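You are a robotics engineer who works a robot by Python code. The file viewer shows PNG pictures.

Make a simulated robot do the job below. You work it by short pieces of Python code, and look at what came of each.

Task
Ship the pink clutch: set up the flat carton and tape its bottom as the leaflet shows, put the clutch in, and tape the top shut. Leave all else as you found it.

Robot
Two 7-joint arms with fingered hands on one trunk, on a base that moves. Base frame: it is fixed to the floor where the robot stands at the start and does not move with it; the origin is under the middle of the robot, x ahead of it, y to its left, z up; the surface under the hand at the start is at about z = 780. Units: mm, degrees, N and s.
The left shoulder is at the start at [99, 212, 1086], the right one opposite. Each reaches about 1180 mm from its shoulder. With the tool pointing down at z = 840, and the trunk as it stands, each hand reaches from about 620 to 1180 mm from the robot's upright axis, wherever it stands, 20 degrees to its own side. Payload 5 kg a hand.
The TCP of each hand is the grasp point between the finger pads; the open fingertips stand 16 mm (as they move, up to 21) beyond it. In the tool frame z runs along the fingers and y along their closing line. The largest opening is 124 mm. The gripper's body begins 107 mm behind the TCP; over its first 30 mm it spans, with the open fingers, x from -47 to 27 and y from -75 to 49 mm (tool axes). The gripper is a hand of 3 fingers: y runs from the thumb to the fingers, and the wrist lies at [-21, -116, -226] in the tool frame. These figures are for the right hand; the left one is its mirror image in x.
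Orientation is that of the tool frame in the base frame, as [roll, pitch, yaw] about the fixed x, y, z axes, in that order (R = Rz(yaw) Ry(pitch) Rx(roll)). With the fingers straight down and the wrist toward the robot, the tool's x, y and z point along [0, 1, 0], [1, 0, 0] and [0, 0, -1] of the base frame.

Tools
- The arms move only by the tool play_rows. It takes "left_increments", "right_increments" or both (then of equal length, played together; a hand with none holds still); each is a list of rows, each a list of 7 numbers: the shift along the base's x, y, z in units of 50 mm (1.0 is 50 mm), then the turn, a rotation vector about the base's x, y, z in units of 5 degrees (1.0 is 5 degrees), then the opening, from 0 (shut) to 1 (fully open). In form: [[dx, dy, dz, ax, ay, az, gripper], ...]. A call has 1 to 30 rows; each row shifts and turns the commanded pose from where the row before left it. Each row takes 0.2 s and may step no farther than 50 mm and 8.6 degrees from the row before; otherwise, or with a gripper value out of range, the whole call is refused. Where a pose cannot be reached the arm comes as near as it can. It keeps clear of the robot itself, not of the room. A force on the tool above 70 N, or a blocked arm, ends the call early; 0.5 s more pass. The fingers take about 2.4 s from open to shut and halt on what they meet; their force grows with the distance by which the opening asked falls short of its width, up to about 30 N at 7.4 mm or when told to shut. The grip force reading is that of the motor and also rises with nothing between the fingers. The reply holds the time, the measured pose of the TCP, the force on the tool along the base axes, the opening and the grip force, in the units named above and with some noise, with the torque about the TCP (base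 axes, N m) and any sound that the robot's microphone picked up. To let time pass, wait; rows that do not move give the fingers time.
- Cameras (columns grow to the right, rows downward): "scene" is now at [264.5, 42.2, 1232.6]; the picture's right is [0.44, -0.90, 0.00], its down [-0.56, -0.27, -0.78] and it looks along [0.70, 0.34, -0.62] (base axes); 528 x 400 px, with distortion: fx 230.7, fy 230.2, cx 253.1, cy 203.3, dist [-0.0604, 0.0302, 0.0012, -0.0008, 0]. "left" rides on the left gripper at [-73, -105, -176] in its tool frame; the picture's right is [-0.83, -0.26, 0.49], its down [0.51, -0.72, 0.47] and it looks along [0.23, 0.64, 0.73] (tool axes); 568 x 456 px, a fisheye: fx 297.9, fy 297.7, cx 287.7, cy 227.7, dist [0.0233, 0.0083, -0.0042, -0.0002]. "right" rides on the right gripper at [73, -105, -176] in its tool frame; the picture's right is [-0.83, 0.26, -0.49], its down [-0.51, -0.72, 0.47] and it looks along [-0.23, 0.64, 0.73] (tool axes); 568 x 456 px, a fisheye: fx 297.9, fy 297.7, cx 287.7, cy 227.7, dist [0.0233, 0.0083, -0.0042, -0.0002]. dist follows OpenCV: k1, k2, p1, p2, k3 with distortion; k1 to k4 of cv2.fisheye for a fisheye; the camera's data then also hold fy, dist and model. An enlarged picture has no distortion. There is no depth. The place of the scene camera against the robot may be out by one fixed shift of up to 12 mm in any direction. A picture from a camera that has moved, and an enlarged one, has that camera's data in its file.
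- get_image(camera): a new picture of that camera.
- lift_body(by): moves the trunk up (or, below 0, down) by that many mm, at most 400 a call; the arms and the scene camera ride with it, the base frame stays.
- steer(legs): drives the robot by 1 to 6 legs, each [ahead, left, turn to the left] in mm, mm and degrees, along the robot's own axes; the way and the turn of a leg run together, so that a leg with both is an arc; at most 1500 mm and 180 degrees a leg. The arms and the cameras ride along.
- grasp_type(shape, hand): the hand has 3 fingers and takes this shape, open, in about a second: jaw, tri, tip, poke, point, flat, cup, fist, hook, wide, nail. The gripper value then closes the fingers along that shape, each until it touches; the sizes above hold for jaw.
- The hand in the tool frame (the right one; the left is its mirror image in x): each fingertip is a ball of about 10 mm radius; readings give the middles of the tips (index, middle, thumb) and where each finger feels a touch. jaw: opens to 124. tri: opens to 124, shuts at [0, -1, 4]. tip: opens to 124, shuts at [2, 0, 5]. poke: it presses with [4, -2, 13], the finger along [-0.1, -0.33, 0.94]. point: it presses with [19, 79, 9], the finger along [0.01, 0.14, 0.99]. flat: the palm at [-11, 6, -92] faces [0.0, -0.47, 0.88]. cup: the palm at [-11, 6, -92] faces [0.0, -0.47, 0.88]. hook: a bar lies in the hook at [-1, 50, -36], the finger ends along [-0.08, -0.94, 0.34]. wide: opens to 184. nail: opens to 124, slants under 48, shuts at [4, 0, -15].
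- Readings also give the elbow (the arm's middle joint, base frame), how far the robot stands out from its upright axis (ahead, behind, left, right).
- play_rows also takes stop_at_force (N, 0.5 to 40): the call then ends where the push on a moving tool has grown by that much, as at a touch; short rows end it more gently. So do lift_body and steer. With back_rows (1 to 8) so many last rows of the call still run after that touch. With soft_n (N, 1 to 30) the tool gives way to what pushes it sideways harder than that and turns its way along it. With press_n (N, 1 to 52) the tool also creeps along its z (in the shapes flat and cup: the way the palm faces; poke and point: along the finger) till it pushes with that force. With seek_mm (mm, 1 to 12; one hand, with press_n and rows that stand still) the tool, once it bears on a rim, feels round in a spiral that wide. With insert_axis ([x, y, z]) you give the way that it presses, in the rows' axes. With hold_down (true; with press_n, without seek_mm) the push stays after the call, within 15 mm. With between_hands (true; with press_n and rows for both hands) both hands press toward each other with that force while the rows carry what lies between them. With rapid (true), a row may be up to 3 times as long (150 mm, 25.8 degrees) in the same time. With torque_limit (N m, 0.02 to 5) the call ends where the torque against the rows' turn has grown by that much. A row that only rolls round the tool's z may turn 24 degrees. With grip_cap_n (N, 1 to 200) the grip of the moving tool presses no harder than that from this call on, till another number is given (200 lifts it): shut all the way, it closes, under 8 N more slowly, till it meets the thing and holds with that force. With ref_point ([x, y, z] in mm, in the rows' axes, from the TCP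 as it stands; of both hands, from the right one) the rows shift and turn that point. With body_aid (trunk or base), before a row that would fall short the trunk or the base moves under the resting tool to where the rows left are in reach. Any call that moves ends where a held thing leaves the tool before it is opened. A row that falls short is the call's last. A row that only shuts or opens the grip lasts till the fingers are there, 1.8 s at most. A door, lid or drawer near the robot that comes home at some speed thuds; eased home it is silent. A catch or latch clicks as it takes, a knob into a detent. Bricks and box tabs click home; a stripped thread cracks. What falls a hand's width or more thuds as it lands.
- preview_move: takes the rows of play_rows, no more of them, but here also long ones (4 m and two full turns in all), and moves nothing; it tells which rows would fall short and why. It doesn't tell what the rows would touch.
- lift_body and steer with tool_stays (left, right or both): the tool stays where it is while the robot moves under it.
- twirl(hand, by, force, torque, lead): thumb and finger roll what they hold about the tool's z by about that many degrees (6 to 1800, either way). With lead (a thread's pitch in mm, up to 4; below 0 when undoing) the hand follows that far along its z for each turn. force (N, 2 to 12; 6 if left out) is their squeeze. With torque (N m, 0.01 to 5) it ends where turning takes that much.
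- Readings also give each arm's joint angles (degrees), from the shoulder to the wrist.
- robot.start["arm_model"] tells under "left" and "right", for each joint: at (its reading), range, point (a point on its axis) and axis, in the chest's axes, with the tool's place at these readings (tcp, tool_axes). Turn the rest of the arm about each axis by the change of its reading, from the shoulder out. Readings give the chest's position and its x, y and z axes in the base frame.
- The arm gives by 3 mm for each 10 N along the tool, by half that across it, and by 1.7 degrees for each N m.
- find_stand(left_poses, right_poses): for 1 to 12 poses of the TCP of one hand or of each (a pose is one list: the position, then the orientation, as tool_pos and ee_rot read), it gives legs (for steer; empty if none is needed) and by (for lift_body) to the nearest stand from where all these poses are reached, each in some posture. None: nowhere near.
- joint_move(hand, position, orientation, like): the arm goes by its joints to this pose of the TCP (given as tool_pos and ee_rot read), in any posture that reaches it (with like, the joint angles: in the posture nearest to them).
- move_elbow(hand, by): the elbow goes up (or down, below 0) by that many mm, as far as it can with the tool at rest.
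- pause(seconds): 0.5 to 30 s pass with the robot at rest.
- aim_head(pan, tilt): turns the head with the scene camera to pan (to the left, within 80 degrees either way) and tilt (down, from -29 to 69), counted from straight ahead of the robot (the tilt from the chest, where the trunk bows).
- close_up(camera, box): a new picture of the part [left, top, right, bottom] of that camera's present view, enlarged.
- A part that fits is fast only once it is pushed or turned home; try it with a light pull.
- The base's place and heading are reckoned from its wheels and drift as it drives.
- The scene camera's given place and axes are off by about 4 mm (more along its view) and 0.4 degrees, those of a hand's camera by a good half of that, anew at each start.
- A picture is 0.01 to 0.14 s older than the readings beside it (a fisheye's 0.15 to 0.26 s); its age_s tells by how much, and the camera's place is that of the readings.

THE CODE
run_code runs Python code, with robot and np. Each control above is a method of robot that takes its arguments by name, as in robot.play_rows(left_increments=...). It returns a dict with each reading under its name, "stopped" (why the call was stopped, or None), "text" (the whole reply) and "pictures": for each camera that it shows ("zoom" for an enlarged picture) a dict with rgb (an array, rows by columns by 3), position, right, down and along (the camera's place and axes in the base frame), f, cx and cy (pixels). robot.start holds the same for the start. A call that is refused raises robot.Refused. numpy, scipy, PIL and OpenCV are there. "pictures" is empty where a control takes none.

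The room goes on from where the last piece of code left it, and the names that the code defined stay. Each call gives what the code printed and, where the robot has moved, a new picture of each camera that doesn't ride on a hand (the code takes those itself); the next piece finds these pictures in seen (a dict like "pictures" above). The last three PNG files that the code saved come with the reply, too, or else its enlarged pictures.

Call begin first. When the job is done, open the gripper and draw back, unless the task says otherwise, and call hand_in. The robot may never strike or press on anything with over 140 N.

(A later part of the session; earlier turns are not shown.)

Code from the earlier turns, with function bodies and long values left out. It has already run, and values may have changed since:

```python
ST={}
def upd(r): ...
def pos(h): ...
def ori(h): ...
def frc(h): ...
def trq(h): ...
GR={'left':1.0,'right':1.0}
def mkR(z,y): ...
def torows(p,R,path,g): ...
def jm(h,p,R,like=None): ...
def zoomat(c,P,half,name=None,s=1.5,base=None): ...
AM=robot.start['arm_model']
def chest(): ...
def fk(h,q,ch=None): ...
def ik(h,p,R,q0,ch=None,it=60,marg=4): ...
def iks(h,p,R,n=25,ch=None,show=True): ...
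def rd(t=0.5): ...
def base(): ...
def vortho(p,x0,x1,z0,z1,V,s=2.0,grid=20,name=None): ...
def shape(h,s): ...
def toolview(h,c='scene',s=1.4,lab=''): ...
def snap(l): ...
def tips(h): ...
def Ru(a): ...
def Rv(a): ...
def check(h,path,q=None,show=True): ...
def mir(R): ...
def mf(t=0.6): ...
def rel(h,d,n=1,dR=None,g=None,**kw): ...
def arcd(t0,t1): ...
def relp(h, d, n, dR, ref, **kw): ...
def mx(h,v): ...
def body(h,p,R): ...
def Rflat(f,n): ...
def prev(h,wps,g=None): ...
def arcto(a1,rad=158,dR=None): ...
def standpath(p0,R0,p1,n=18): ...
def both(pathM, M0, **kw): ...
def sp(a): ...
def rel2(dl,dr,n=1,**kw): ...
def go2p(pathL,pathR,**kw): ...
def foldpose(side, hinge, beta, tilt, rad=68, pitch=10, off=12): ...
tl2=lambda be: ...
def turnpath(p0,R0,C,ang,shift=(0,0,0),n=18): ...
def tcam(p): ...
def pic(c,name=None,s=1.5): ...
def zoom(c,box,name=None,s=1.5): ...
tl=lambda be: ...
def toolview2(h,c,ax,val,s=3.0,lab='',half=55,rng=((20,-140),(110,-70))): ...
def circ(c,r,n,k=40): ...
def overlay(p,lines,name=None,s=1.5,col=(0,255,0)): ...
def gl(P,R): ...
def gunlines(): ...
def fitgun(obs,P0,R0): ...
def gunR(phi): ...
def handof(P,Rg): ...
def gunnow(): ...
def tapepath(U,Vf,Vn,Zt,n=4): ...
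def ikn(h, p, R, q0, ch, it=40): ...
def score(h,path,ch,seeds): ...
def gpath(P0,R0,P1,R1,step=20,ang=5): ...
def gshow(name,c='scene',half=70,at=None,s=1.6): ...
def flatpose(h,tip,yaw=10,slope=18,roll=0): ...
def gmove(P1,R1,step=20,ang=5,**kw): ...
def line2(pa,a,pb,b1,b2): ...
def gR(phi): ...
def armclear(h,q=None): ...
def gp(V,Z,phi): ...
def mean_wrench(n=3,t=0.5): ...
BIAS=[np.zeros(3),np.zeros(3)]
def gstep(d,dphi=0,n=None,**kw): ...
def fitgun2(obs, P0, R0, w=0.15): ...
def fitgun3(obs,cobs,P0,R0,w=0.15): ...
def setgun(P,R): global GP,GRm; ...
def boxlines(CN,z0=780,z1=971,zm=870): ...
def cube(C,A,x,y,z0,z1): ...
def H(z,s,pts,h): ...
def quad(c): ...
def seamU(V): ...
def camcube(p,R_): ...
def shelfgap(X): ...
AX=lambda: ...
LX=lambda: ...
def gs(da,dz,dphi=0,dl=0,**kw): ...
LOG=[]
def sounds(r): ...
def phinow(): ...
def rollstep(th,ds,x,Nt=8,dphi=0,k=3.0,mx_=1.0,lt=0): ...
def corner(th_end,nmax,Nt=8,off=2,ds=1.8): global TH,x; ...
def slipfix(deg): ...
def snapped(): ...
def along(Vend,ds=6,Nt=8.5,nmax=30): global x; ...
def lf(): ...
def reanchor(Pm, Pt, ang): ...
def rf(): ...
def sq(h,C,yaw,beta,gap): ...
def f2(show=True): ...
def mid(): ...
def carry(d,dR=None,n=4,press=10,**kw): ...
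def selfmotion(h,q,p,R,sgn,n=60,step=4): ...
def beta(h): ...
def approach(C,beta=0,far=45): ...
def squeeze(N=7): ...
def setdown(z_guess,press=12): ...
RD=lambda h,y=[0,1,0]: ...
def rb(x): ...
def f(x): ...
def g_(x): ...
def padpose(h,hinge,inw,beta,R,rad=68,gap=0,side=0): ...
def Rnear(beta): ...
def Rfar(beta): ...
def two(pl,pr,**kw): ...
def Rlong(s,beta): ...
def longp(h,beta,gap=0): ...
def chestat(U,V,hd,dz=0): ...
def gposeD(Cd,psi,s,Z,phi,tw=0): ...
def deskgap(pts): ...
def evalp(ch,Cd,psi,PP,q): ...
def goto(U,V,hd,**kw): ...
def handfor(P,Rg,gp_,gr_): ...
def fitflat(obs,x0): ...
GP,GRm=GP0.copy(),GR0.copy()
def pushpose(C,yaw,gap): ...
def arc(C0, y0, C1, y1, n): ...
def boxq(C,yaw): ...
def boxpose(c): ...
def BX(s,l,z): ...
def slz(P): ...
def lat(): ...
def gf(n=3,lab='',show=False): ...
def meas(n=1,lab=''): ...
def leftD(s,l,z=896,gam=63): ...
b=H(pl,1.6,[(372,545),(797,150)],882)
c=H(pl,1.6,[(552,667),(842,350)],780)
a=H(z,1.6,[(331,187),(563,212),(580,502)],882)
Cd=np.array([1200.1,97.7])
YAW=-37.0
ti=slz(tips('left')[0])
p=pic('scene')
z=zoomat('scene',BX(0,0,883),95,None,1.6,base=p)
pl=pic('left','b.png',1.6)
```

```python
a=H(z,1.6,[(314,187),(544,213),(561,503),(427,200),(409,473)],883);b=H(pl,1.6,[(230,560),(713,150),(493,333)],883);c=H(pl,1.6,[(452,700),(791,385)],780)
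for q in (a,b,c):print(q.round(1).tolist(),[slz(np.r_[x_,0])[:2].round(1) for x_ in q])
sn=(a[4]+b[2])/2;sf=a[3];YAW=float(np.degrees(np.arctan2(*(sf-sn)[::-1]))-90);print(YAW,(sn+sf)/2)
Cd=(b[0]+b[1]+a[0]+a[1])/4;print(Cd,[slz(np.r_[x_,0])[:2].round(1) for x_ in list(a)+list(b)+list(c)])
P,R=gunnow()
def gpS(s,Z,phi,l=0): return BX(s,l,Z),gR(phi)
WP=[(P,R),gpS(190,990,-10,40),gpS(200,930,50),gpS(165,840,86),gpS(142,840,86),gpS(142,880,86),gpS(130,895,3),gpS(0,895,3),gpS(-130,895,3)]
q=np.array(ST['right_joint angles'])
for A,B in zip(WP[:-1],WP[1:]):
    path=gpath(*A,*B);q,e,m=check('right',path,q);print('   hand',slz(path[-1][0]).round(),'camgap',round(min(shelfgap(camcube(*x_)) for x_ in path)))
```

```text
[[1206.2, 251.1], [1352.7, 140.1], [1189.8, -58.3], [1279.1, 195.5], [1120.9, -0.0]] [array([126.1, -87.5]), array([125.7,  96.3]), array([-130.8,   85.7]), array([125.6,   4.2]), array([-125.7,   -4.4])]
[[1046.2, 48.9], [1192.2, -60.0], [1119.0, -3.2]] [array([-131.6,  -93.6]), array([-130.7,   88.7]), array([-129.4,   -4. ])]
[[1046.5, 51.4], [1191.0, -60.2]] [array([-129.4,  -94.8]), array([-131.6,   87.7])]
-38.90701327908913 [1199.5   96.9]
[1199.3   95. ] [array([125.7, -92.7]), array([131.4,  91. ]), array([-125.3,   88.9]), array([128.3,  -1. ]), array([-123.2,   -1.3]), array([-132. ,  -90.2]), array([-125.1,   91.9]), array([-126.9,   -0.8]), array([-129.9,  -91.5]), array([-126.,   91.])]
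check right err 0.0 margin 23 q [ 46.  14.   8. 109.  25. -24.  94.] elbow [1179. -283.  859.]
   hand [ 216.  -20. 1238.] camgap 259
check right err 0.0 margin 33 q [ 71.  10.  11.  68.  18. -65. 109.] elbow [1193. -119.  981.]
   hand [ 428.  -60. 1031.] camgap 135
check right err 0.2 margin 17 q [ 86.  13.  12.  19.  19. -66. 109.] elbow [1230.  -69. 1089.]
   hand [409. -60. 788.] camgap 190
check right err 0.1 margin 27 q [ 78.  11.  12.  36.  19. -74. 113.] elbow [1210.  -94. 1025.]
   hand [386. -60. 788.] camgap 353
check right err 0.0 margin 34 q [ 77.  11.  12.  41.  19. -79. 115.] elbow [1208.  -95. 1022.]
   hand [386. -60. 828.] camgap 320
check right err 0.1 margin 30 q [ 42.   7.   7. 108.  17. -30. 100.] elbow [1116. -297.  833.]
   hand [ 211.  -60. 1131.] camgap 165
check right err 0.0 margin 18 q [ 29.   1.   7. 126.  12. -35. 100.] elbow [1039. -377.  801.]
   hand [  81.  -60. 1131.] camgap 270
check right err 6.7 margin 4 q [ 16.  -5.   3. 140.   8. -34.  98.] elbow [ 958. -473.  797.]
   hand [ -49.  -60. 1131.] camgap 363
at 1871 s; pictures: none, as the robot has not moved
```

```python
Cd=np.array([1199.0,95.5]);YAW=-38.9
LOG.clear()
x,Fr,Tr=gf(6);print(x,Fr,Tr,BIAS);BIAS[1]+=Tr
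r=gmove(*gpS(195,990,-10,30),quiet=True);print(r['stopped'])
r=gmove(*gpS(205,930,50),quiet=True);print(r['stopped'])
r=gmove(*gpS(175,850,86),quiet=True);print(r['stopped'])
meas(4)
P,R=gunnow()
p=pic('scene','a.png',2);z=zoomat('scene',BX(150,0,850),70,None,1.6,base=p)
overlay(z,boxlines(boxq(Cd,YAW),780,883,883)+gl(P,R),'b.png',1.6)
pr=pic('right');overlay(pr,boxlines(boxq(Cd,YAW),780,883,883)+gl(P,R),'c.png',1.6);print(ST['right_joint angles'])
```

```text
[-0.2 -0.5] [-0.2  0.2 -0.5] [-0.1  0.  -0. ] [array([ 0. , -0.3,  0.3]), array([ 0.1, -0. ,  0. ])]
None
None
None
 s 179.7 z 858.4 lat 1.1 phi 84.8 | Fa 0.1 Fz 0.2 N 0.2 dir 55 | gripT 0.43 | L [ 1.  3. 20.]
[93.9, 14.0, 14.2, 7.6, 15.3, -61.3, 107.4]
at 1884 s; pictures: scene, a.png, b.png, c.png
```

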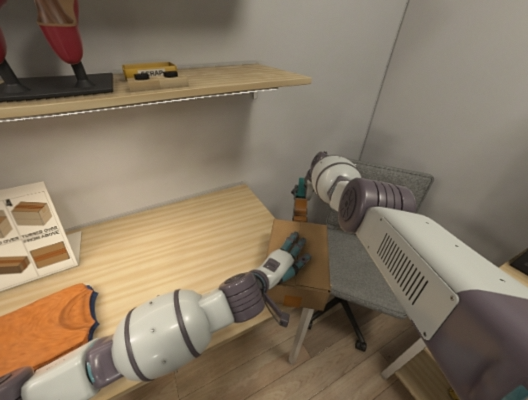

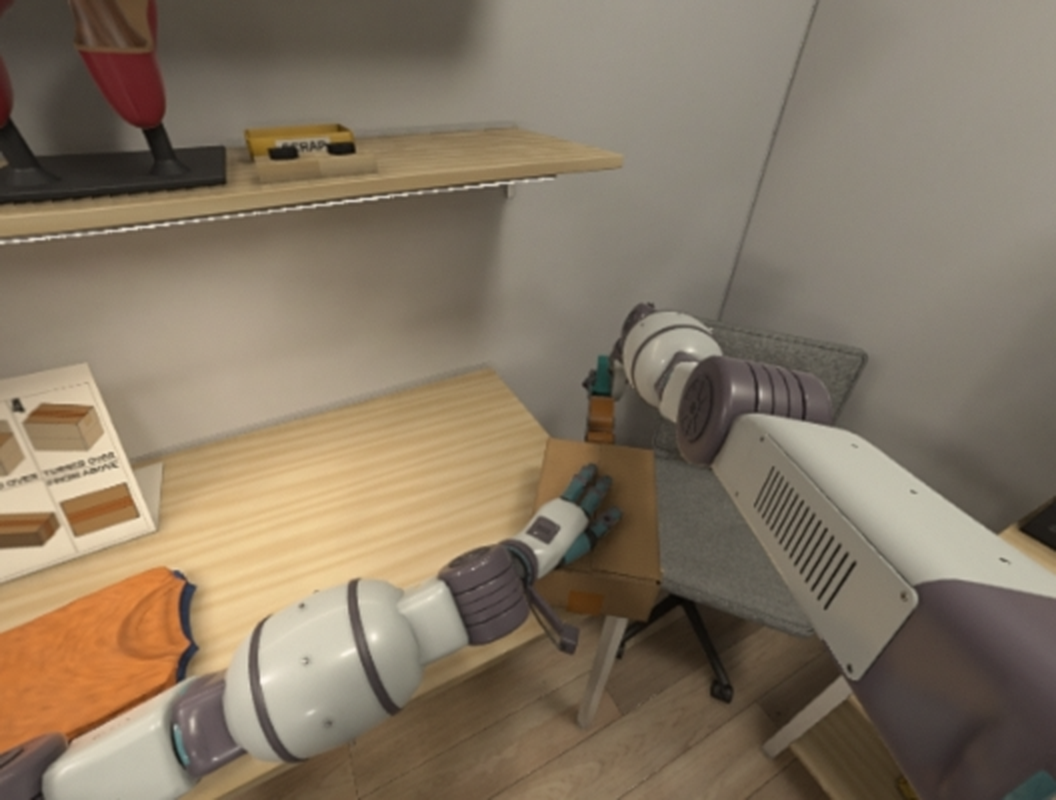

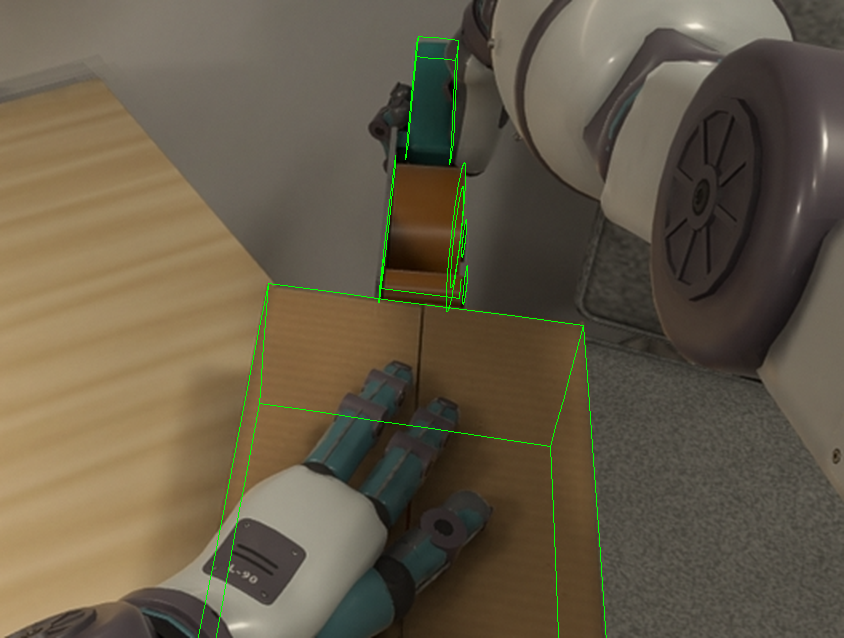

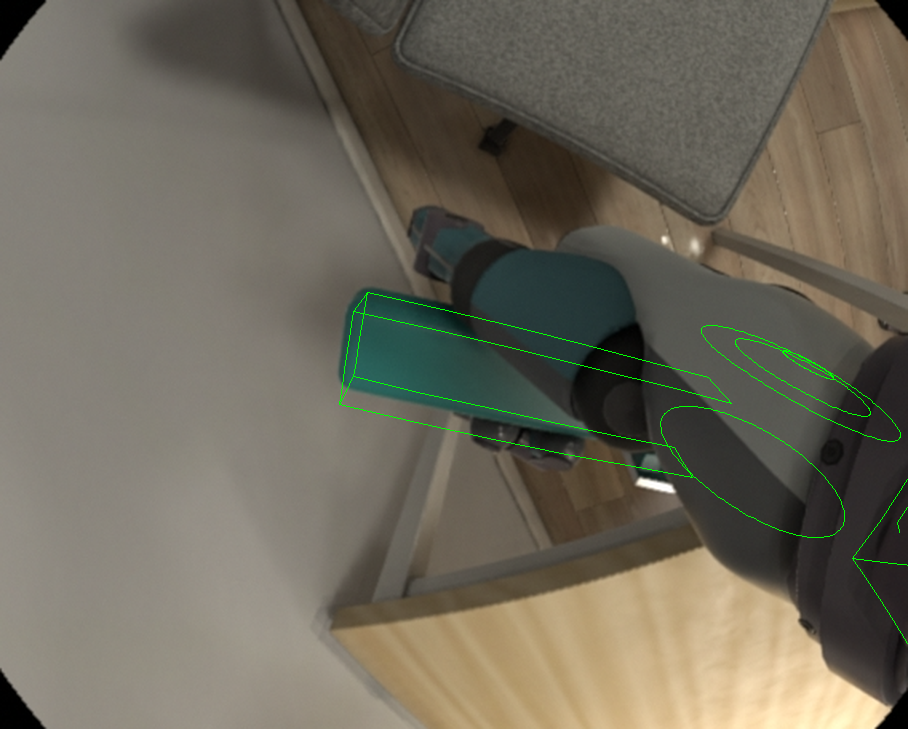

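```python
r=gmove(*gpS(152,835,86),step=6,ang=2,quiet=True);x,th,tq=meas(3);print(ST['right_joint angles'])
for i in range(20):
    r=gs(-1.5 if x[0]<2 else -0.7,np.clip((835-gunnow()[0][2])*0.5,-1,1),dl=np.clip(-lat()*0.4,-1,1));x,th,tq=meas(2)
    if x[0]>7.3 or r['stopped'] or abs(tq)>0.66:break
print(LOG)
```

```text
s 178.1 z 856.0 lat 0.3 phi 85.4 | Fa 0.2 Fz 0.3 N 0.3 dir 56 | gripT 0.41 | L [ 0.  2. 18.]
[97.0, 14.6, 15.1, 2.1, 14.4, -59.4, 106.2]
 s 176.4 z 854.2 lat 1.2 phi 85.3 | Fa -0.3 Fz 0.4 N 0.5 dir 132 | gripT 0.42 | L [ 1.  2. 19.]
 s 178.0 z 854.2 lat 0.0 phi 85.3 | Fa -0.1 Fz 0.1 N 0.1 dir 151 | gripT 0.41 | L [-1.  1. 18.]
   >> right hand out of reach, approached as far as the arm can: row 1 (row 1: joint 4 at its end (1 is at the shoulder); short by 4.0 mm and 0.0 degrees)
 s 178.0 z 854.4 lat -0.2 phi 85.3 | Fa 0.3 Fz 0.0 N 0.3 dir 3 | gripT 0.40 | L [ 1.  2. 18.]
 s 176.0 z 853.7 lat 0.5 phi 85.3 | Fa 0.2 Fz 0.1 N 0.3 dir 33 | gripT 0.42 | L [ 1.  1. 17.]
 s 175.2 z 851.0 lat -1.0 phi 85.3 | Fa 0.2 Fz -0.2 N 0.2 dir -50 | gripT 0.43 | L [ 1.  2. 19.]
 s 175.5 z 850.9 lat 0.4 phi 85.4 | Fa 0.3 Fz -0.1 N 0.3 dir -22 | gripT 0.43 | L [-1.  1. 17.]
   >> right hand out of reach, approached as far as the arm can: row 1 (row 1: joint 4 at its end (1 is at the shoulder); short by 4.0 mm and 0.0 degrees)
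 s 175.5 z 850.8 lat 0.4 phi 85.4 | Fa -0.4 Fz 0.1 N 0.4 dir 173 | gripT 0.38 | L [ 1.  2. 18.]
 s 173.9 z 849.5 lat 1.7 phi 85.4 | Fa 0.2 Fz 0.1 N 0.2 dir 25 | gripT 0.41 | L [ 1.  2. 18.]
 s 173.3 z 848.7 lat 1.0 phi 85.6 | Fa 0.3 Fz -0.1 N 0.3 dir -24 | gripT 0.42 | L [ 2.  1. 17.]
 s 173.2 z 848.0 lat 1.3 phi 85.6 | Fa -0.4 Fz 0.3 N 0.5 dir 148 | gripT 0.39 | L [ 1.  2. 18.]
   >> right hand out of reach, approached as far as the arm can: row 1 (row 1: joint 4 at its end (1 is at the shoulder); short by 4.0 mm and 0.0 degrees)
 s 173.1 z 847.9 lat 1.2 phi 85.6 | Fa 0.2 Fz -0.3 N 0.3 dir -57 | gripT 0.42 | L [ 1.  2. 18.]
 s 172.5 z 847.6 lat -0.3 phi 85.8 | Fa 0.2 Fz -0.2 N 0.3 dir -39 | gripT 0.42 | L [ 1.  2. 18.]
 s 171.5 z 846.6 lat -0.7 phi 85.9 | Fa -0.2 Fz 0.3 N 0.4 dir 121 | gripT 0.42 | L [ 0.  1. 18.]
 s 170.8 z 844.7 lat -0.8 phi 85.8 | Fa -0.2 Fz 0.2 N 0.3 dir 144 | gripT 0.42 | L [ 0.  2. 18.]
   >> right hand out of reach, approached as far as the arm can: row 1 (row 1: joint 4 at its end (1 is at the shoulder); short by 4.0 mm and 0.0 degrees)
 s 170.8 z 844.8 lat -0.9 phi 85.8 | Fa 0.1 Fz -0.2 N 0.2 dir -55 | gripT 0.42 | L [ 0.  0. 18.]
 s 169.4 z 843.6 lat 1.2 phi 85.9 | Fa 0.3 Fz -0.1 N 0.3 dir -19 | gripT 0.45 | L [-0.  2. 18.]
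 s 169.1 z 842.9 lat 0.6 phi 86.4 | Fa 0.2 Fz -0.1 N 0.2 dir -23 | gripT 0.41 | L [-0.  0. 18.]
   >> right hand out of reach, approached as far as the arm can: row 1 (row 1: joint 4 at its end (1 is at the shoulder); short by 3.0 mm and 0.0 degrees)
 s 169.1 z 842.9 lat 0.8 phi 86.4 | Fa 0.1 Fz 0.1 N 0.1 dir 43 | gripT 0.43 | L [ 1.  1. 18.]
 s 168.6 z 841.8 lat 0.9 phi 86.4 | Fa 1.2 Fz -0.0 N 1.2 dir -1 | gripT 0.48 | L [ 0.  0. 17.]
 s 168.9 z 842.8 lat -0.6 phi 86.4 | Fa 0.0 Fz -0.0 N 0.0 dir -23 | gripT 0.42 | L [ 0.  1. 19.]
[]
at 1922 s; pictures: scene
```

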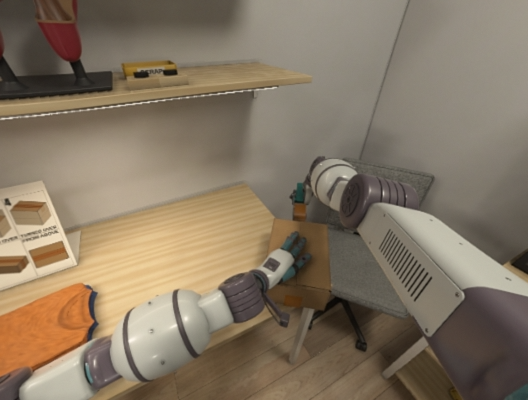

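```python
print(ST['right_joint angles'],AM['right']['range']);print(chest(),base());
q=np.array(ST['right_joint angles']);Pq,Qq,pts,axs=fk('right',q,chest());print(Pq,pos('right'),pts.round())
print(r['text'])
for s_,z_ in((160,840),(142,835),(142,880)):
    print(check('right',gpath(*gunnow(),*gpS(s_,z_,86),5,2)))
rows=torows(pos('right'),ori('right'),gpath(*gunnow(),*gpS(145,835,86),10,2),GR['right'])
print(robot.preview_move(right_increments=rows)['text'])
```

```text
[95.2, 14.1, 16.2, 3.1, 14.0, -60.0, 105.7] [[-66.0, 170.0], [-23.0, 147.0], [-147.0, 147.0], [2.0, 144.0], [-164.0, 164.0], [-115.0, 115.0], [-172.0, 172.0]]
(array([ 796.5, -408.2, 1273.2]), array([[ 0.2, -1. ,  0.1],
       [ 0.9,  0.3,  0.4],
       [-0.4, -0. ,  0.9]])) [ 786.1 -452.3   74.6]
[1405.9  455.8  785.8] [1406.9  456.3  788.6] [[ 925. -425. 1265.]
 [1005. -447. 1265.]
 [1074. -330. 1218.]
 [1246.  -51. 1143.]
 [1305.   61. 1070.]
 [1454.  308.  988.]
 [1444.  331.  938.]]
clock: 1920.6
left_tool_pos: [1579.9, -233.4, 814.5]
left_ee_rot: [155.3, -0.2, 104.0]
left_force: [-0.1, -0.2, 17.4]
left_torque: [0.56, -1.78, 0.07]
left_finger_gap: 119.4
left_grip_force: 0.2
left_shape: flat
left_fingertips: [[-16.3, 119.1, -31.4], [15.3, 131.4, -24.3], [-51.1, 68.8, -57.5]]
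left_touch: [[-16.3, 115.8, -23.7], [14.3, 127.9, -18.9], -]
left_joint angles: [64.7, 24.1, -74.5, 113.2, 3.0, -51.4, 48.6]
left_elbow: [966.8, -117.3, 923.4]
right_tool_pos: [1953.5, 44.1, 787.2]
right_ee_rot: [-116.4, -4.6, 14.0]
right_force: [0.6, 0.1, -3.5]
right_torque: [0.53, -0.25, 0.01]
right_finger_gap: 9.8
right_grip_force: 29.2
right_shape: hook
right_fingertips: [[9.7, -8.9, -45.3], [-14.0, -9.5, -54.4], [64.1, 59.3, -52.4]]
right_touch: [[11.9, -6.3, -51.1], [-12.1, -5.5, -59.9], [33.0, -2.8, -80.8]]
right_joint angles: [95.1, 14.1, 16.2, 3.4, 14.0, -60.1, 105.7]
right_elbow: [1643.1, -384.6, 1142.0]
right joints allow a turn about the tool's z of: [0.0, 0.0]
trunk travel left (down, up): [-462.0, 102.0]
robot x, y, heading: [1082.2, -625.9, 56.5]
stands out: [1058.0, 260.0, 455.0, 520.0]
chest position: [1105.8, -587.4, 1273.2]
chest axes: [[0.5015, 0.7567, -0.4194], [-0.8336, 0.5523, -0.0003], [0.2314, 0.3498, 0.9078]]
head pan, tilt: [-12.0, 37.9]
check right err 8.3 margin 4 q [ 94.  14.  16.   6.  15. -62. 106.] elbow [1245.  -53. 1132.]
(array([ 93.8,  14. ,  16.2,   6. ,  14.5, -61.7, 106.5]), np.float64(8.283502159995287), np.float64(4.0))
check right err 18.9 margin 4 q [ 93.  14.  15.   6.  16. -63. 106.] elbow [1244.  -54. 1128.]
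(array([ 93.3,  14. ,  15. ,   6. ,  16.1, -62.6, 106. ]), np.float64(18.884809315118332), np.float64(4.0))
check right err 27.2 margin 4 q [ 96.  14.  12.   6.  17. -66. 107.] elbow [1247.  -49. 1152.]
(array([ 96.3,  14.5,  12.2,   6. ,  17.5, -66.5, 107.3]), np.float64(27.202347347396987), np.float64(4.0))
right hand would fall short: row 1, 2, 3 (row 1: joint 4 at its end (1 is at the shoulder); short by 9.0 mm and 1.0 degrees; another posture of the arm reaches the last pose; with body_aid the robot looks for a place from which the rows are in reach)
right fingertips at the last pose, as now bent (base frame): [[1951.0, -9.0, 811.0], [1928.0, -23.0, 814.0], [2016.0, -32.0, 759.0]]
at 1922 s; pictures: scene
```

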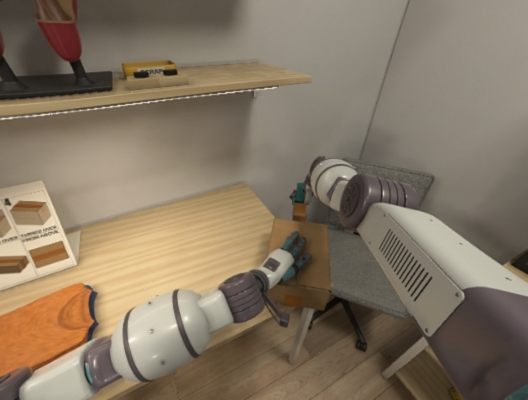

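```python
hp,hR=handof(*gpS(160,842,86))
q0=np.array(ST['right_joint angles']);q1,e,a,pts=ik('right',hp,hR,[80,12,12,36,19,-72,112]);print(q1,e,a)
for t in np.linspace(0,1,6):
    Pq,Qq,pts,axs=fk('right',q0+(q1-q0)*t,chest());print(slz(Pq+Qq@GP).round(),pts[3].round())
```

```text
[ 82.9  12.3  11.9  28.3  19.1 -71.3 111.5] 0.20263553017519687 0.013630723170421086
[168.  -1. 840.] [1246.  -51. 1143.]
[171.   1. 839.] [1242.  -54. 1123.]
[171.   2. 839.] [1237.  -59. 1104.]
[169.   2. 839.] [1232.  -64. 1085.]
[166.   2. 840.] [1226.  -70. 1067.]
[160.  -0. 842.] [1221.  -77. 1048.]
at 1922 s; pictures: none, as the robot has not moved
```

```python
r=jm('right',hp,hR,like=q1);print(r['stopped'],ST['right_joint angles']);x,th,tq=meas(3)
if ST['right_joint angles'][3]>20:
    r=gmove(*gpS(151,835,86),step=4,ang=2,quiet=True);x,th,tq=meas(3);print(ST['right_joint angles'])
    for i in range(16):
        r=gs(-1.5 if x[0]<2 else -0.7,np.clip((835-gunnow()[0][2])*0.5,-1,1),dl=np.clip(-lat()*0.4,-1,1));x,th,tq=meas(2)
        if x[0]>7.3 or r['stopped'] or abs(tq)>0.7:break
print(LOG)
```

```text
>> left_touch: [[-17.3, 116.3, -25.0], [14.3, 129.3, -19.1], [-50.9, 63.8, -49.2]]
   >> right_touch: [[10.6, -6.5, -50.4], [-11.7, -6.0, -61.1], [32.5, -2.5, -80.3]]
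None [83.4, 12.3, 12.2, 26.9, 18.8, -70.5, 111.1]
 s 159.8 z 841.0 lat -0.8 phi 85.9 | Fa 0.1 Fz 0.0 N 0.1 dir 20 | gripT 0.43 | L [ 0.  1. 19.]
 s 152.4 z 834.2 lat -1.3 phi 85.9 | Fa 0.2 Fz -0.0 N 0.2 dir -7 | gripT 0.41 | L [-0.  1. 17.]
[80.7, 11.8, 12.4, 31.1, 18.9, -72.0, 111.7]
 s 149.4 z 835.7 lat 0.7 phi 85.9 | Fa 0.4 Fz 0.1 N 0.5 dir 16 | gripT 0.45 | L [ 1. -0. 18.]
 s 148.5 z 835.5 lat 1.0 phi 86.0 | Fa 0.3 Fz -0.0 N 0.3 dir -1 | gripT 0.43 | L [-0.  0. 17.]
   >> heard: rip
 s 146.4 z 836.0 lat 3.3 phi 86.1 | Fa 2.2 Fz -0.0 N 2.2 dir -1 | gripT 0.38 | L [ 1.  1. 18.]
 s 146.2 z 835.8 lat 0.7 phi 86.2 | Fa 3.0 Fz 0.1 N 3.0 dir 2 | gripT 0.37 | L [ 0. -0. 18.]
 s 146.7 z 836.9 lat 1.1 phi 86.3 | Fa 6.4 Fz -0.2 N 6.4 dir -2 | gripT 0.42 | L [ 0.  1. 18.]
 s 146.3 z 834.0 lat 1.7 phi 86.4 | Fa 6.5 Fz -0.2 N 6.5 dir -1 | gripT 0.29 | L [ 1.  0. 18.]
 s 147.6 z 836.6 lat 1.4 phi 86.4 | Fa 8.6 Fz -0.3 N 8.6 dir -2 | gripT 0.37 | L [-1. -1. 18.]
[('heard: rip', [1292.5, 207.7, 835.3])]
at 1940 s; pictures: scene
```

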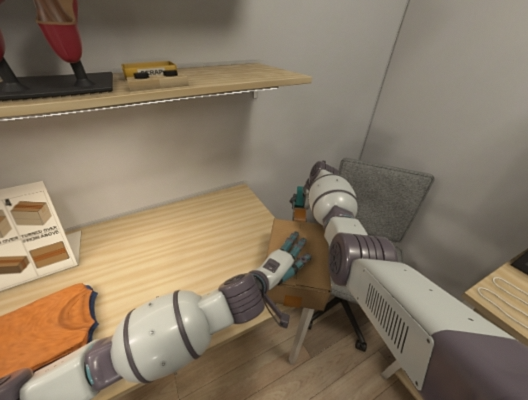

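```python
for i in range(14):
    zz=gunnow()[0][2]
    if zz>=870:break
    r=rollstep(0,min(4,871-zz) if x[0]>6.3 else 0,x,Nt=8.3,k=6,mx_=0.8);x,th,tq=meas(2)
    if r['stopped'] or snapped() or abs(tq)>0.66 or x[0]>15 or th>20: print('break');break
print(LOG)
P,R=gunnow();p=pic('scene');z=zoomat('scene',BX(130,0,880),45,None,1.6,base=p)
overlay(z,boxlines(boxq(Cd,YAW),780,883,883)+gl(P,R),'b.png',1.6)
```

```text
s 145.6 z 838.5 lat 1.9 phi 86.3 | Fa 7.7 Fz -0.5 N 7.7 dir -4 | gripT 0.50 | L [-0. -0. 18.]
 s 145.5 z 843.3 lat -0.3 phi 86.2 | Fa 7.4 Fz -0.9 N 7.5 dir -7 | gripT 0.46 | L [ 0. -1. 19.]
   >> heard: snap, rip
 s 146.3 z 846.8 lat -0.2 phi 86.2 | Fa 6.4 Fz -0.8 N 6.5 dir -7 | gripT 0.47 | L [ 1. -0. 19.]
break
[('heard: rip', [1292.5, 207.7, 835.3]), ('heard: snap, rip', [1290.2, 209.8, 846.7])]
at 1945 s; pictures: scene, b.png
```

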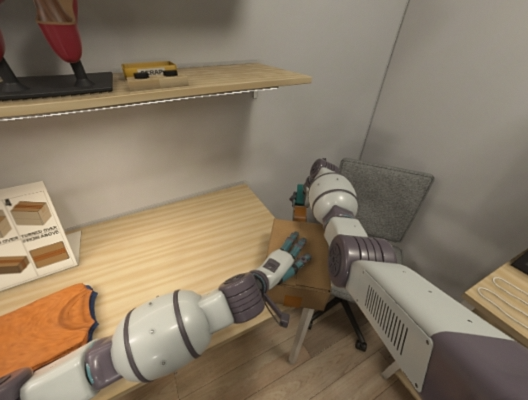

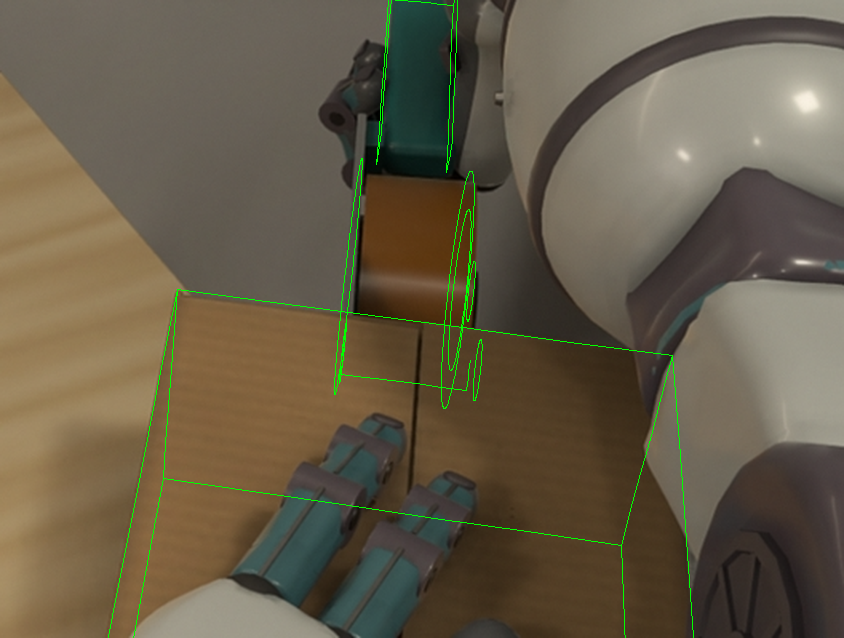

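```python
r=upd(robot.aim_head(pan=35,tilt=25))
p=pic('scene','a.png',2)
z=zoomat('scene',[320,480,880],70,'b.png',2,base=p)
x,th,tq=meas(2)
```

```text
s 145.9 z 847.0 lat -1.0 phi 86.2 | Fa 7.6 Fz -0.6 N 7.6 dir -5 | gripT 0.43 | L [ 0. -1. 18.]
at 1948 s; pictures: scene, a.png, b.png
```

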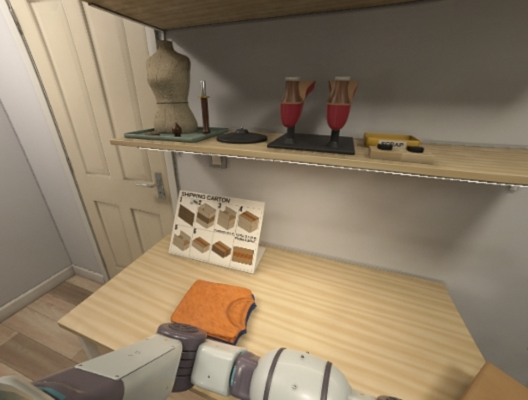

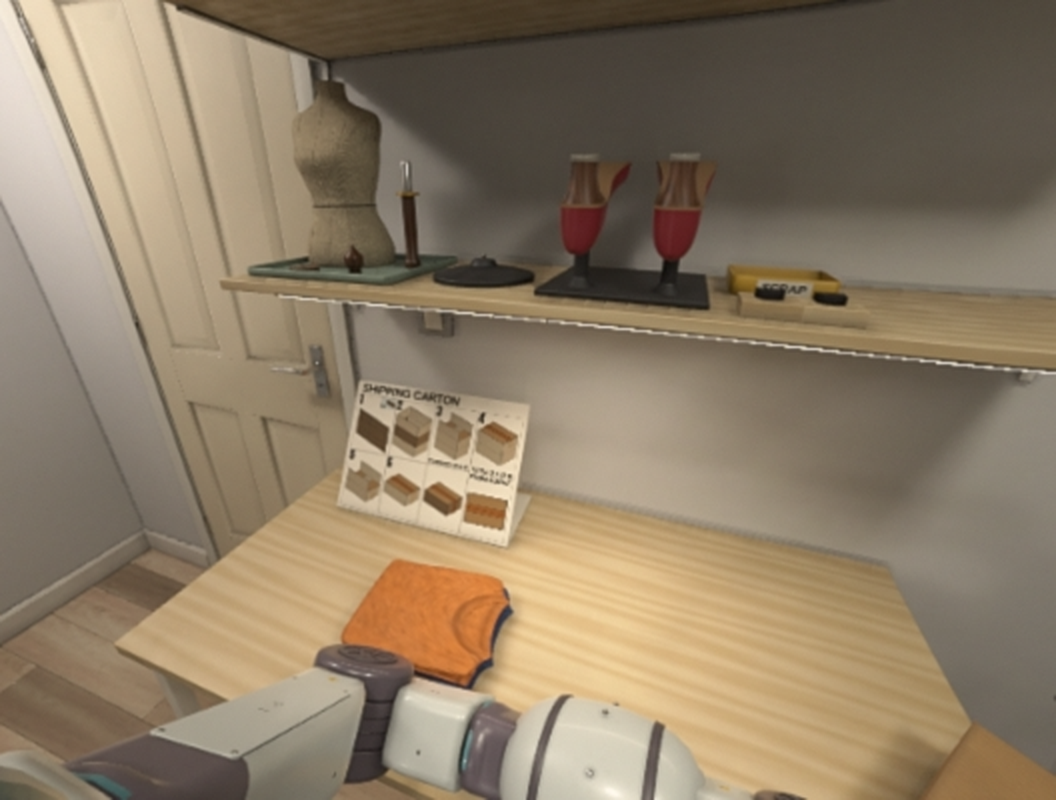

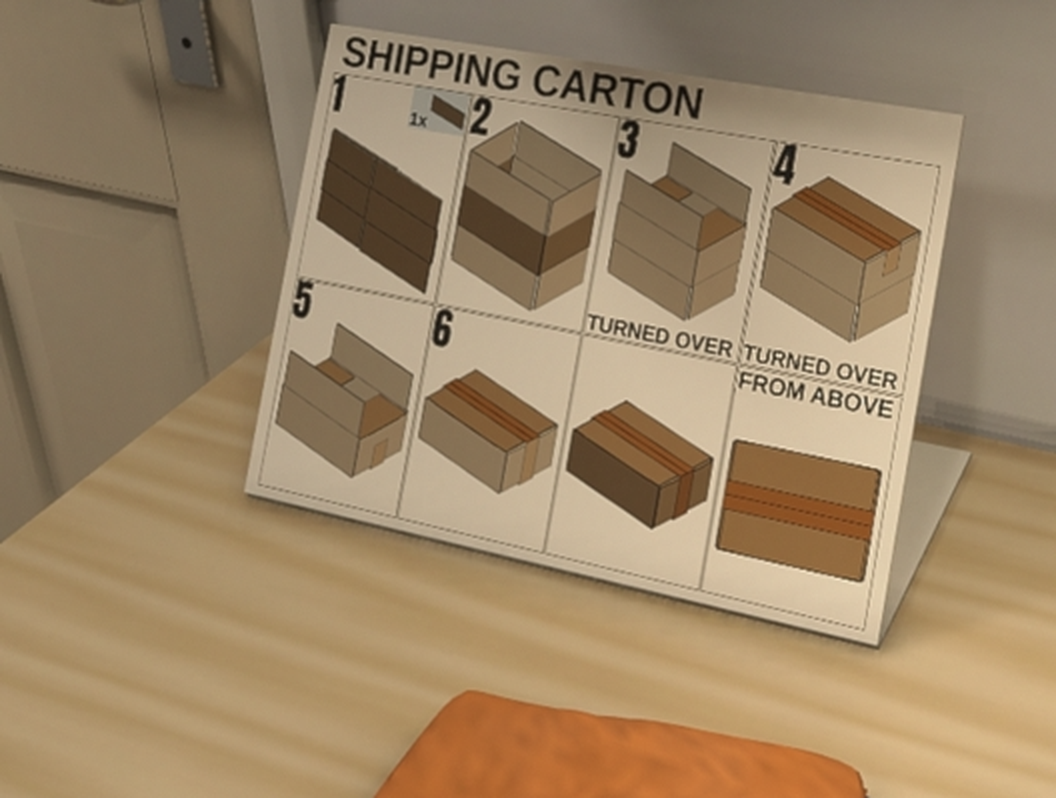

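```python
r=upd(robot.aim_head(pan=-12,tilt=38))
LOG0=list(LOG);LOG.clear()
for i in range(10):
    zz=gunnow()[0][2]
    if zz<=833:break
    r=rollstep(0,-2.5 if x[0]>6.3 else 0,x,Nt=8.0,k=6,mx_=0.7);x,th,tq=meas(2)
    if r['stopped'] or LOG or abs(tq)>0.66 or x[0]>15: print('break');break
print(LOG)
```

```text
s 144.8 z 845.8 lat 0.6 phi 86.5 | Fa 7.5 Fz 0.3 N 7.6 dir 2 | gripT 0.32 | L [-0. -1. 18.]
 s 145.6 z 844.1 lat 0.3 phi 86.7 | Fa 8.0 Fz 0.5 N 8.0 dir 4 | gripT 0.22 | L [ 0. -1. 19.]
   >> heard: snap, rip
 s 145.0 z 841.4 lat -0.9 phi 86.7 | Fa 8.4 Fz 0.1 N 8.4 dir 1 | gripT 0.17 | L [ 1.  0. 18.]
break
[('heard: snap, rip', [1289.5, 209.0, 841.6])]
at 1954 s; pictures: scene
```

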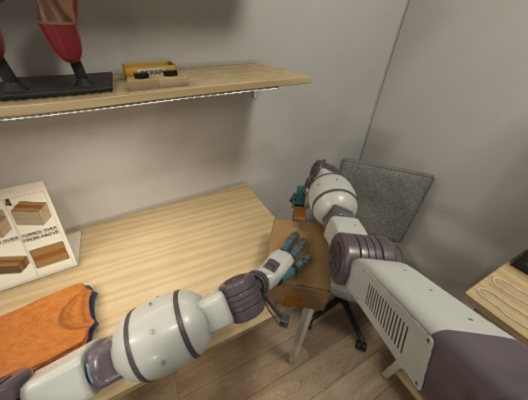

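```python
LOG.clear()
for i in range(22):
    zz=gunnow()[0][2]
    if zz>=872:break
    r=rollstep(0,min(2 if zz<850 else 3.5,873-zz) if x[0]>6.8 else 0,x,Nt=8.6,k=6,mx_=0.7);x,th,tq=meas(2)
    if r['stopped'] or sum('snap' in l[0] for l in LOG)>1 or abs(tq)>0.66 or x[0]>15 or th>20: print('break');break
print(LOG)
```

```text
s 145.9 z 842.7 lat 0.9 phi 86.6 | Fa 8.5 Fz 0.3 N 8.5 dir 2 | gripT 0.28 | L [-0. -2. 18.]
 s 146.8 z 845.8 lat 1.7 phi 86.6 | Fa 8.6 Fz -0.5 N 8.6 dir -3 | gripT 0.38 | L [ 0. -1. 17.]
 s 145.3 z 844.7 lat -0.3 phi 86.2 | Fa 7.9 Fz -0.7 N 7.9 dir -5 | gripT 0.44 | L [-0. -1. 18.]
   >> heard: snap, rip
 s 144.4 z 847.1 lat -0.4 phi 86.1 | Fa 7.2 Fz -0.7 N 7.3 dir -6 | gripT 0.53 | L [ 1. -0. 19.]
 s 145.8 z 849.8 lat -0.2 phi 86.2 | Fa 9.6 Fz -1.1 N 9.6 dir -6 | gripT 0.55 | L [-0. -0. 18.]
 s 146.4 z 851.8 lat 0.7 phi 86.3 | Fa 8.3 Fz -0.8 N 8.3 dir -6 | gripT 0.51 | L [-0. -1. 18.]
 s 144.9 z 853.2 lat -1.3 phi 86.1 | Fa 7.9 Fz -0.9 N 7.9 dir -6 | gripT 0.54 | L [-0. -1. 18.]
 s 145.1 z 857.8 lat -0.2 phi 86.1 | Fa 7.7 Fz -0.8 N 7.8 dir -6 | gripT 0.49 | L [-0. -1. 18.]
   >> heard: rip
 s 145.5 z 861.1 lat 0.0 phi 86.2 | Fa 7.7 Fz -1.1 N 7.8 dir -8 | gripT 0.51 | L [-0. -2. 18.]
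 s 145.8 z 863.6 lat 0.7 phi 86.2 | Fa 8.3 Fz -0.7 N 8.4 dir -5 | gripT 0.52 | L [-1. -3. 18.]
 s 144.5 z 867.3 lat 1.0 phi 86.2 | Fa 8.7 Fz -1.1 N 8.8 dir -7 | gripT 0.52 | L [ 0. -3. 17.]
 s 144.8 z 870.8 lat -0.6 phi 86.2 | Fa 7.2 Fz -0.7 N 7.2 dir -6 | gripT 0.45 | L [-1. -3. 18.]
 s 145.1 z 872.9 lat -0.7 phi 86.2 | Fa 7.7 Fz -1.1 N 7.8 dir -8 | gripT 0.53 | L [-0. -3. 18.]
[('heard: snap, rip', [1289.9, 207.9, 847.1])]
at 1975 s; pictures: scene
```

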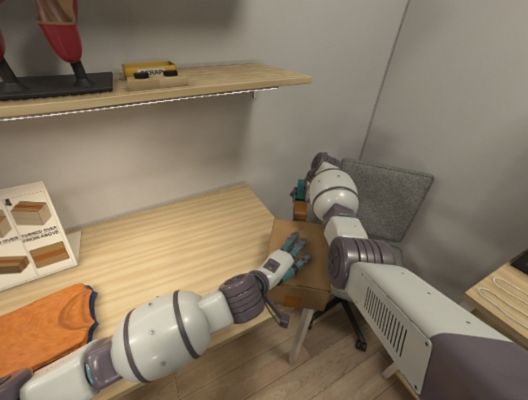

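```python
LOG.clear()
def mean_wrench(n=3,t=0.5):
    F=[];T=[];Pp=[];FL=[]
    for i in range(n):
        r=rd(t);F.append(frc('right'));T.append(trq('right'));Pp.append(gunnow()[0]);FL.append(frc('left'))
        for l in r['text'].split('\n'):
            if 'heard' in l.lower(): print('   >>(rest)',l);LOG.append((l,gunnow()[0].round(1).tolist()))
    return np.mean(F,0),np.mean(T,0),np.mean(Pp,0),np.mean(FL,0)
TH=0.0
corner(90,9,Nt=8,off=2,ds=1.8);print(LOG,ST['right_joint angles'])
```

```text
TH 0 s 145.6 z 875.6 lat -0.5 phi 86.2 | Fa 10.5 Fz -1.3 N 10.5 dir -7 | gripT 0.55 | L [-0. -3. 17.]
TH 0 s 144.8 z 876.8 lat 0.6 phi 86.2 | Fa 8.3 Fz -0.8 N 8.3 dir -5 | gripT 0.51 | L [-1. -2. 18.]
TH 2 s 144.2 z 879.6 lat -0.7 phi 86.1 | Fa 8.3 Fz -0.8 N 8.3 dir -5 | gripT 0.58 | L [ 0. -1. 18.]
TH 2 s 144.5 z 880.5 lat 0.6 phi 86.1 | Fa 8.8 Fz -1.2 N 8.8 dir -8 | gripT 0.57 | L [-0. -2. 18.]
   >> heard: rip
TH 0 s 143.6 z 882.0 lat -0.1 phi 86.2 | Fa 8.0 Fz -0.9 N 8.1 dir -6 | gripT 0.54 | L [-1. -2. 18.]
TH 1 s 145.5 z 884.4 lat 0.6 phi 86.1 | Fa 8.4 Fz -1.0 N 8.5 dir -6 | gripT 0.51 | L [ 0. -2. 18.]
TH 1 s 144.9 z 886.3 lat 1.0 phi 86.1 | Fa 8.3 Fz -0.9 N 8.3 dir -6 | gripT 0.50 | L [-2. -3. 18.]
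TH 1 s 144.3 z 887.7 lat 0.3 phi 86.2 | Fa 7.9 Fz -0.6 N 8.0 dir -4 | gripT 0.53 | L [-0. -1. 18.]
TH 3 s 144.4 z 890.5 lat 0.1 phi 85.3 | Fa 8.2 Fz -1.0 N 8.3 dir -7 | gripT 0.55 | L [-0. -3. 18.]
[('heard: rip', [1289.6, 207.0, 881.7])] [78.2, 10.8, 12.6, 43.2, 18.2, -80.7, 114.4]
at 1990 s; pictures: scene
```

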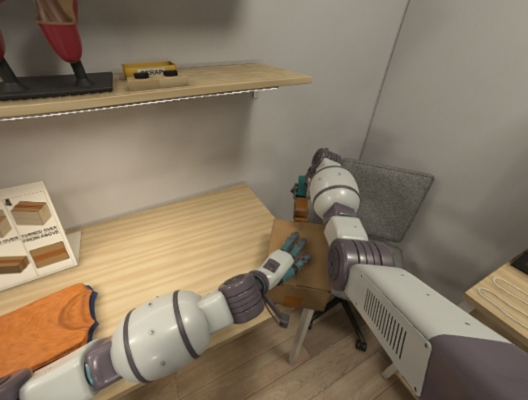

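```python
P,R=gunnow();p=pic('scene');z=zoomat('scene',BX(150,0,885),40,None,1.6,base=p)
overlay(z,boxlines(boxq(Cd,YAW),780,883,883)+gl(P,R),'a.png',1.6)
pr=pic('right');overlay(pr,gl(P,R),'b.png',1.6)
pl=pic('left');overlay(pl,gl(P,R),'c.png',1.6)
```

```text
at 1990 s; pictures: a.png, b.png, c.png
```

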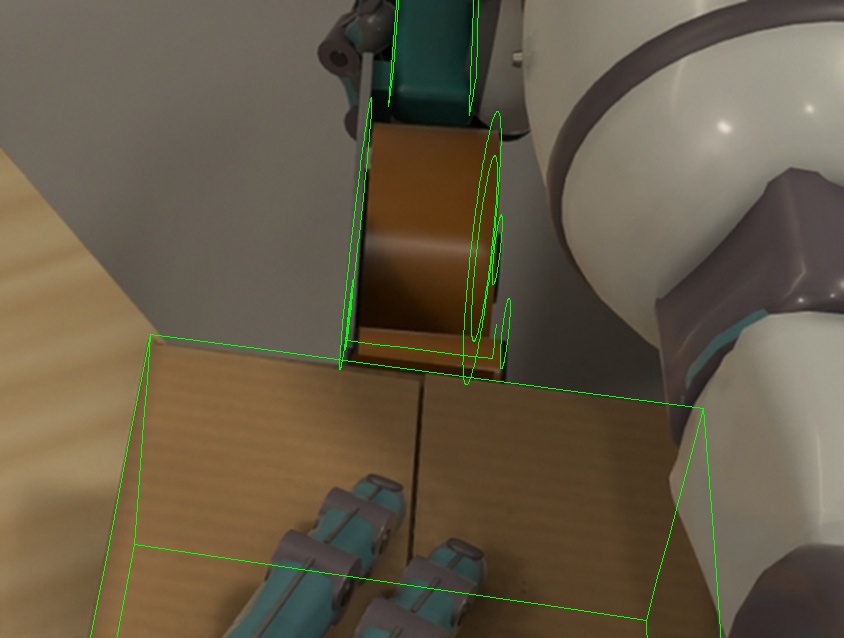

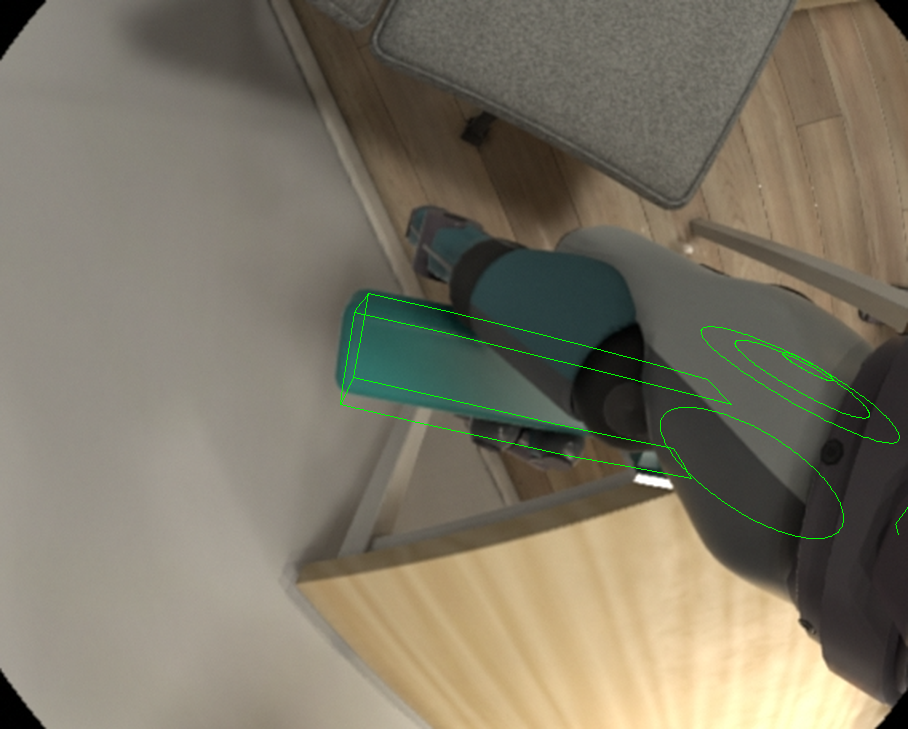

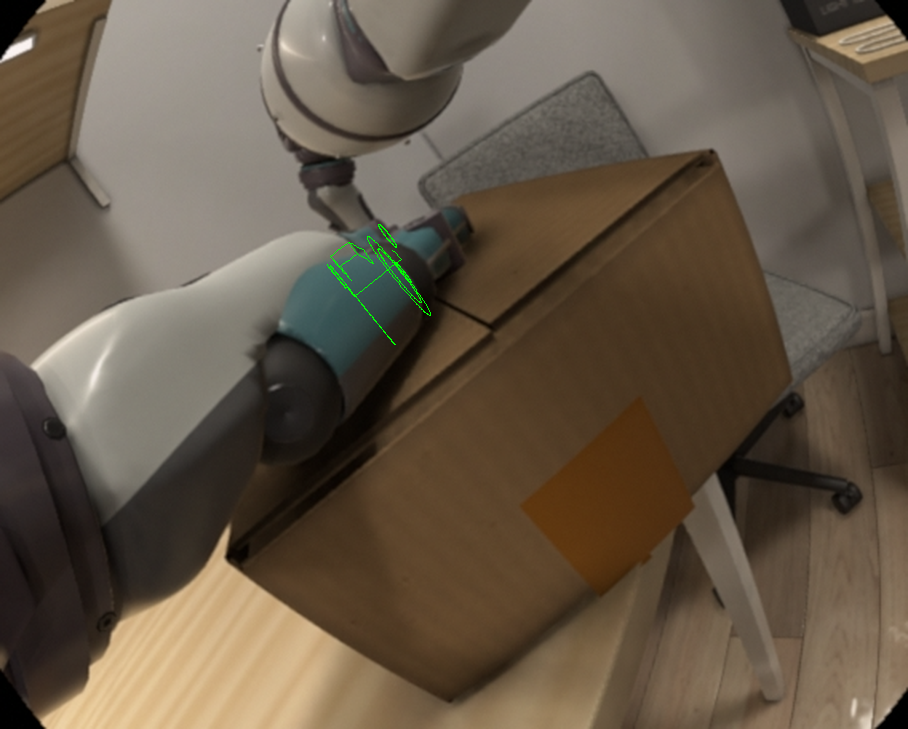

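```python
slipfix(4.5);P,R=gunnow()
overlay(z,boxlines(boxq(Cd,YAW),780,883,883)+gl(P,R),'a.png',1.6)
zl=zoom('left',[360,300,450,390],'b.png',1.4)
zs=zoomat('scene',BX(-130,0,800),25,'c.png',1.6,base=p)
```

```text
GP [-205.5   13.9 -149.3] GR [[-0.05, -0.94, 0.34], [-0.87, 0.21, 0.44], [-0.48, -0.28, -0.83]]
[1289.4  207.3  873.5] 80.82619634209365
at 1990 s; pictures: a.png, b.png, c.png
```

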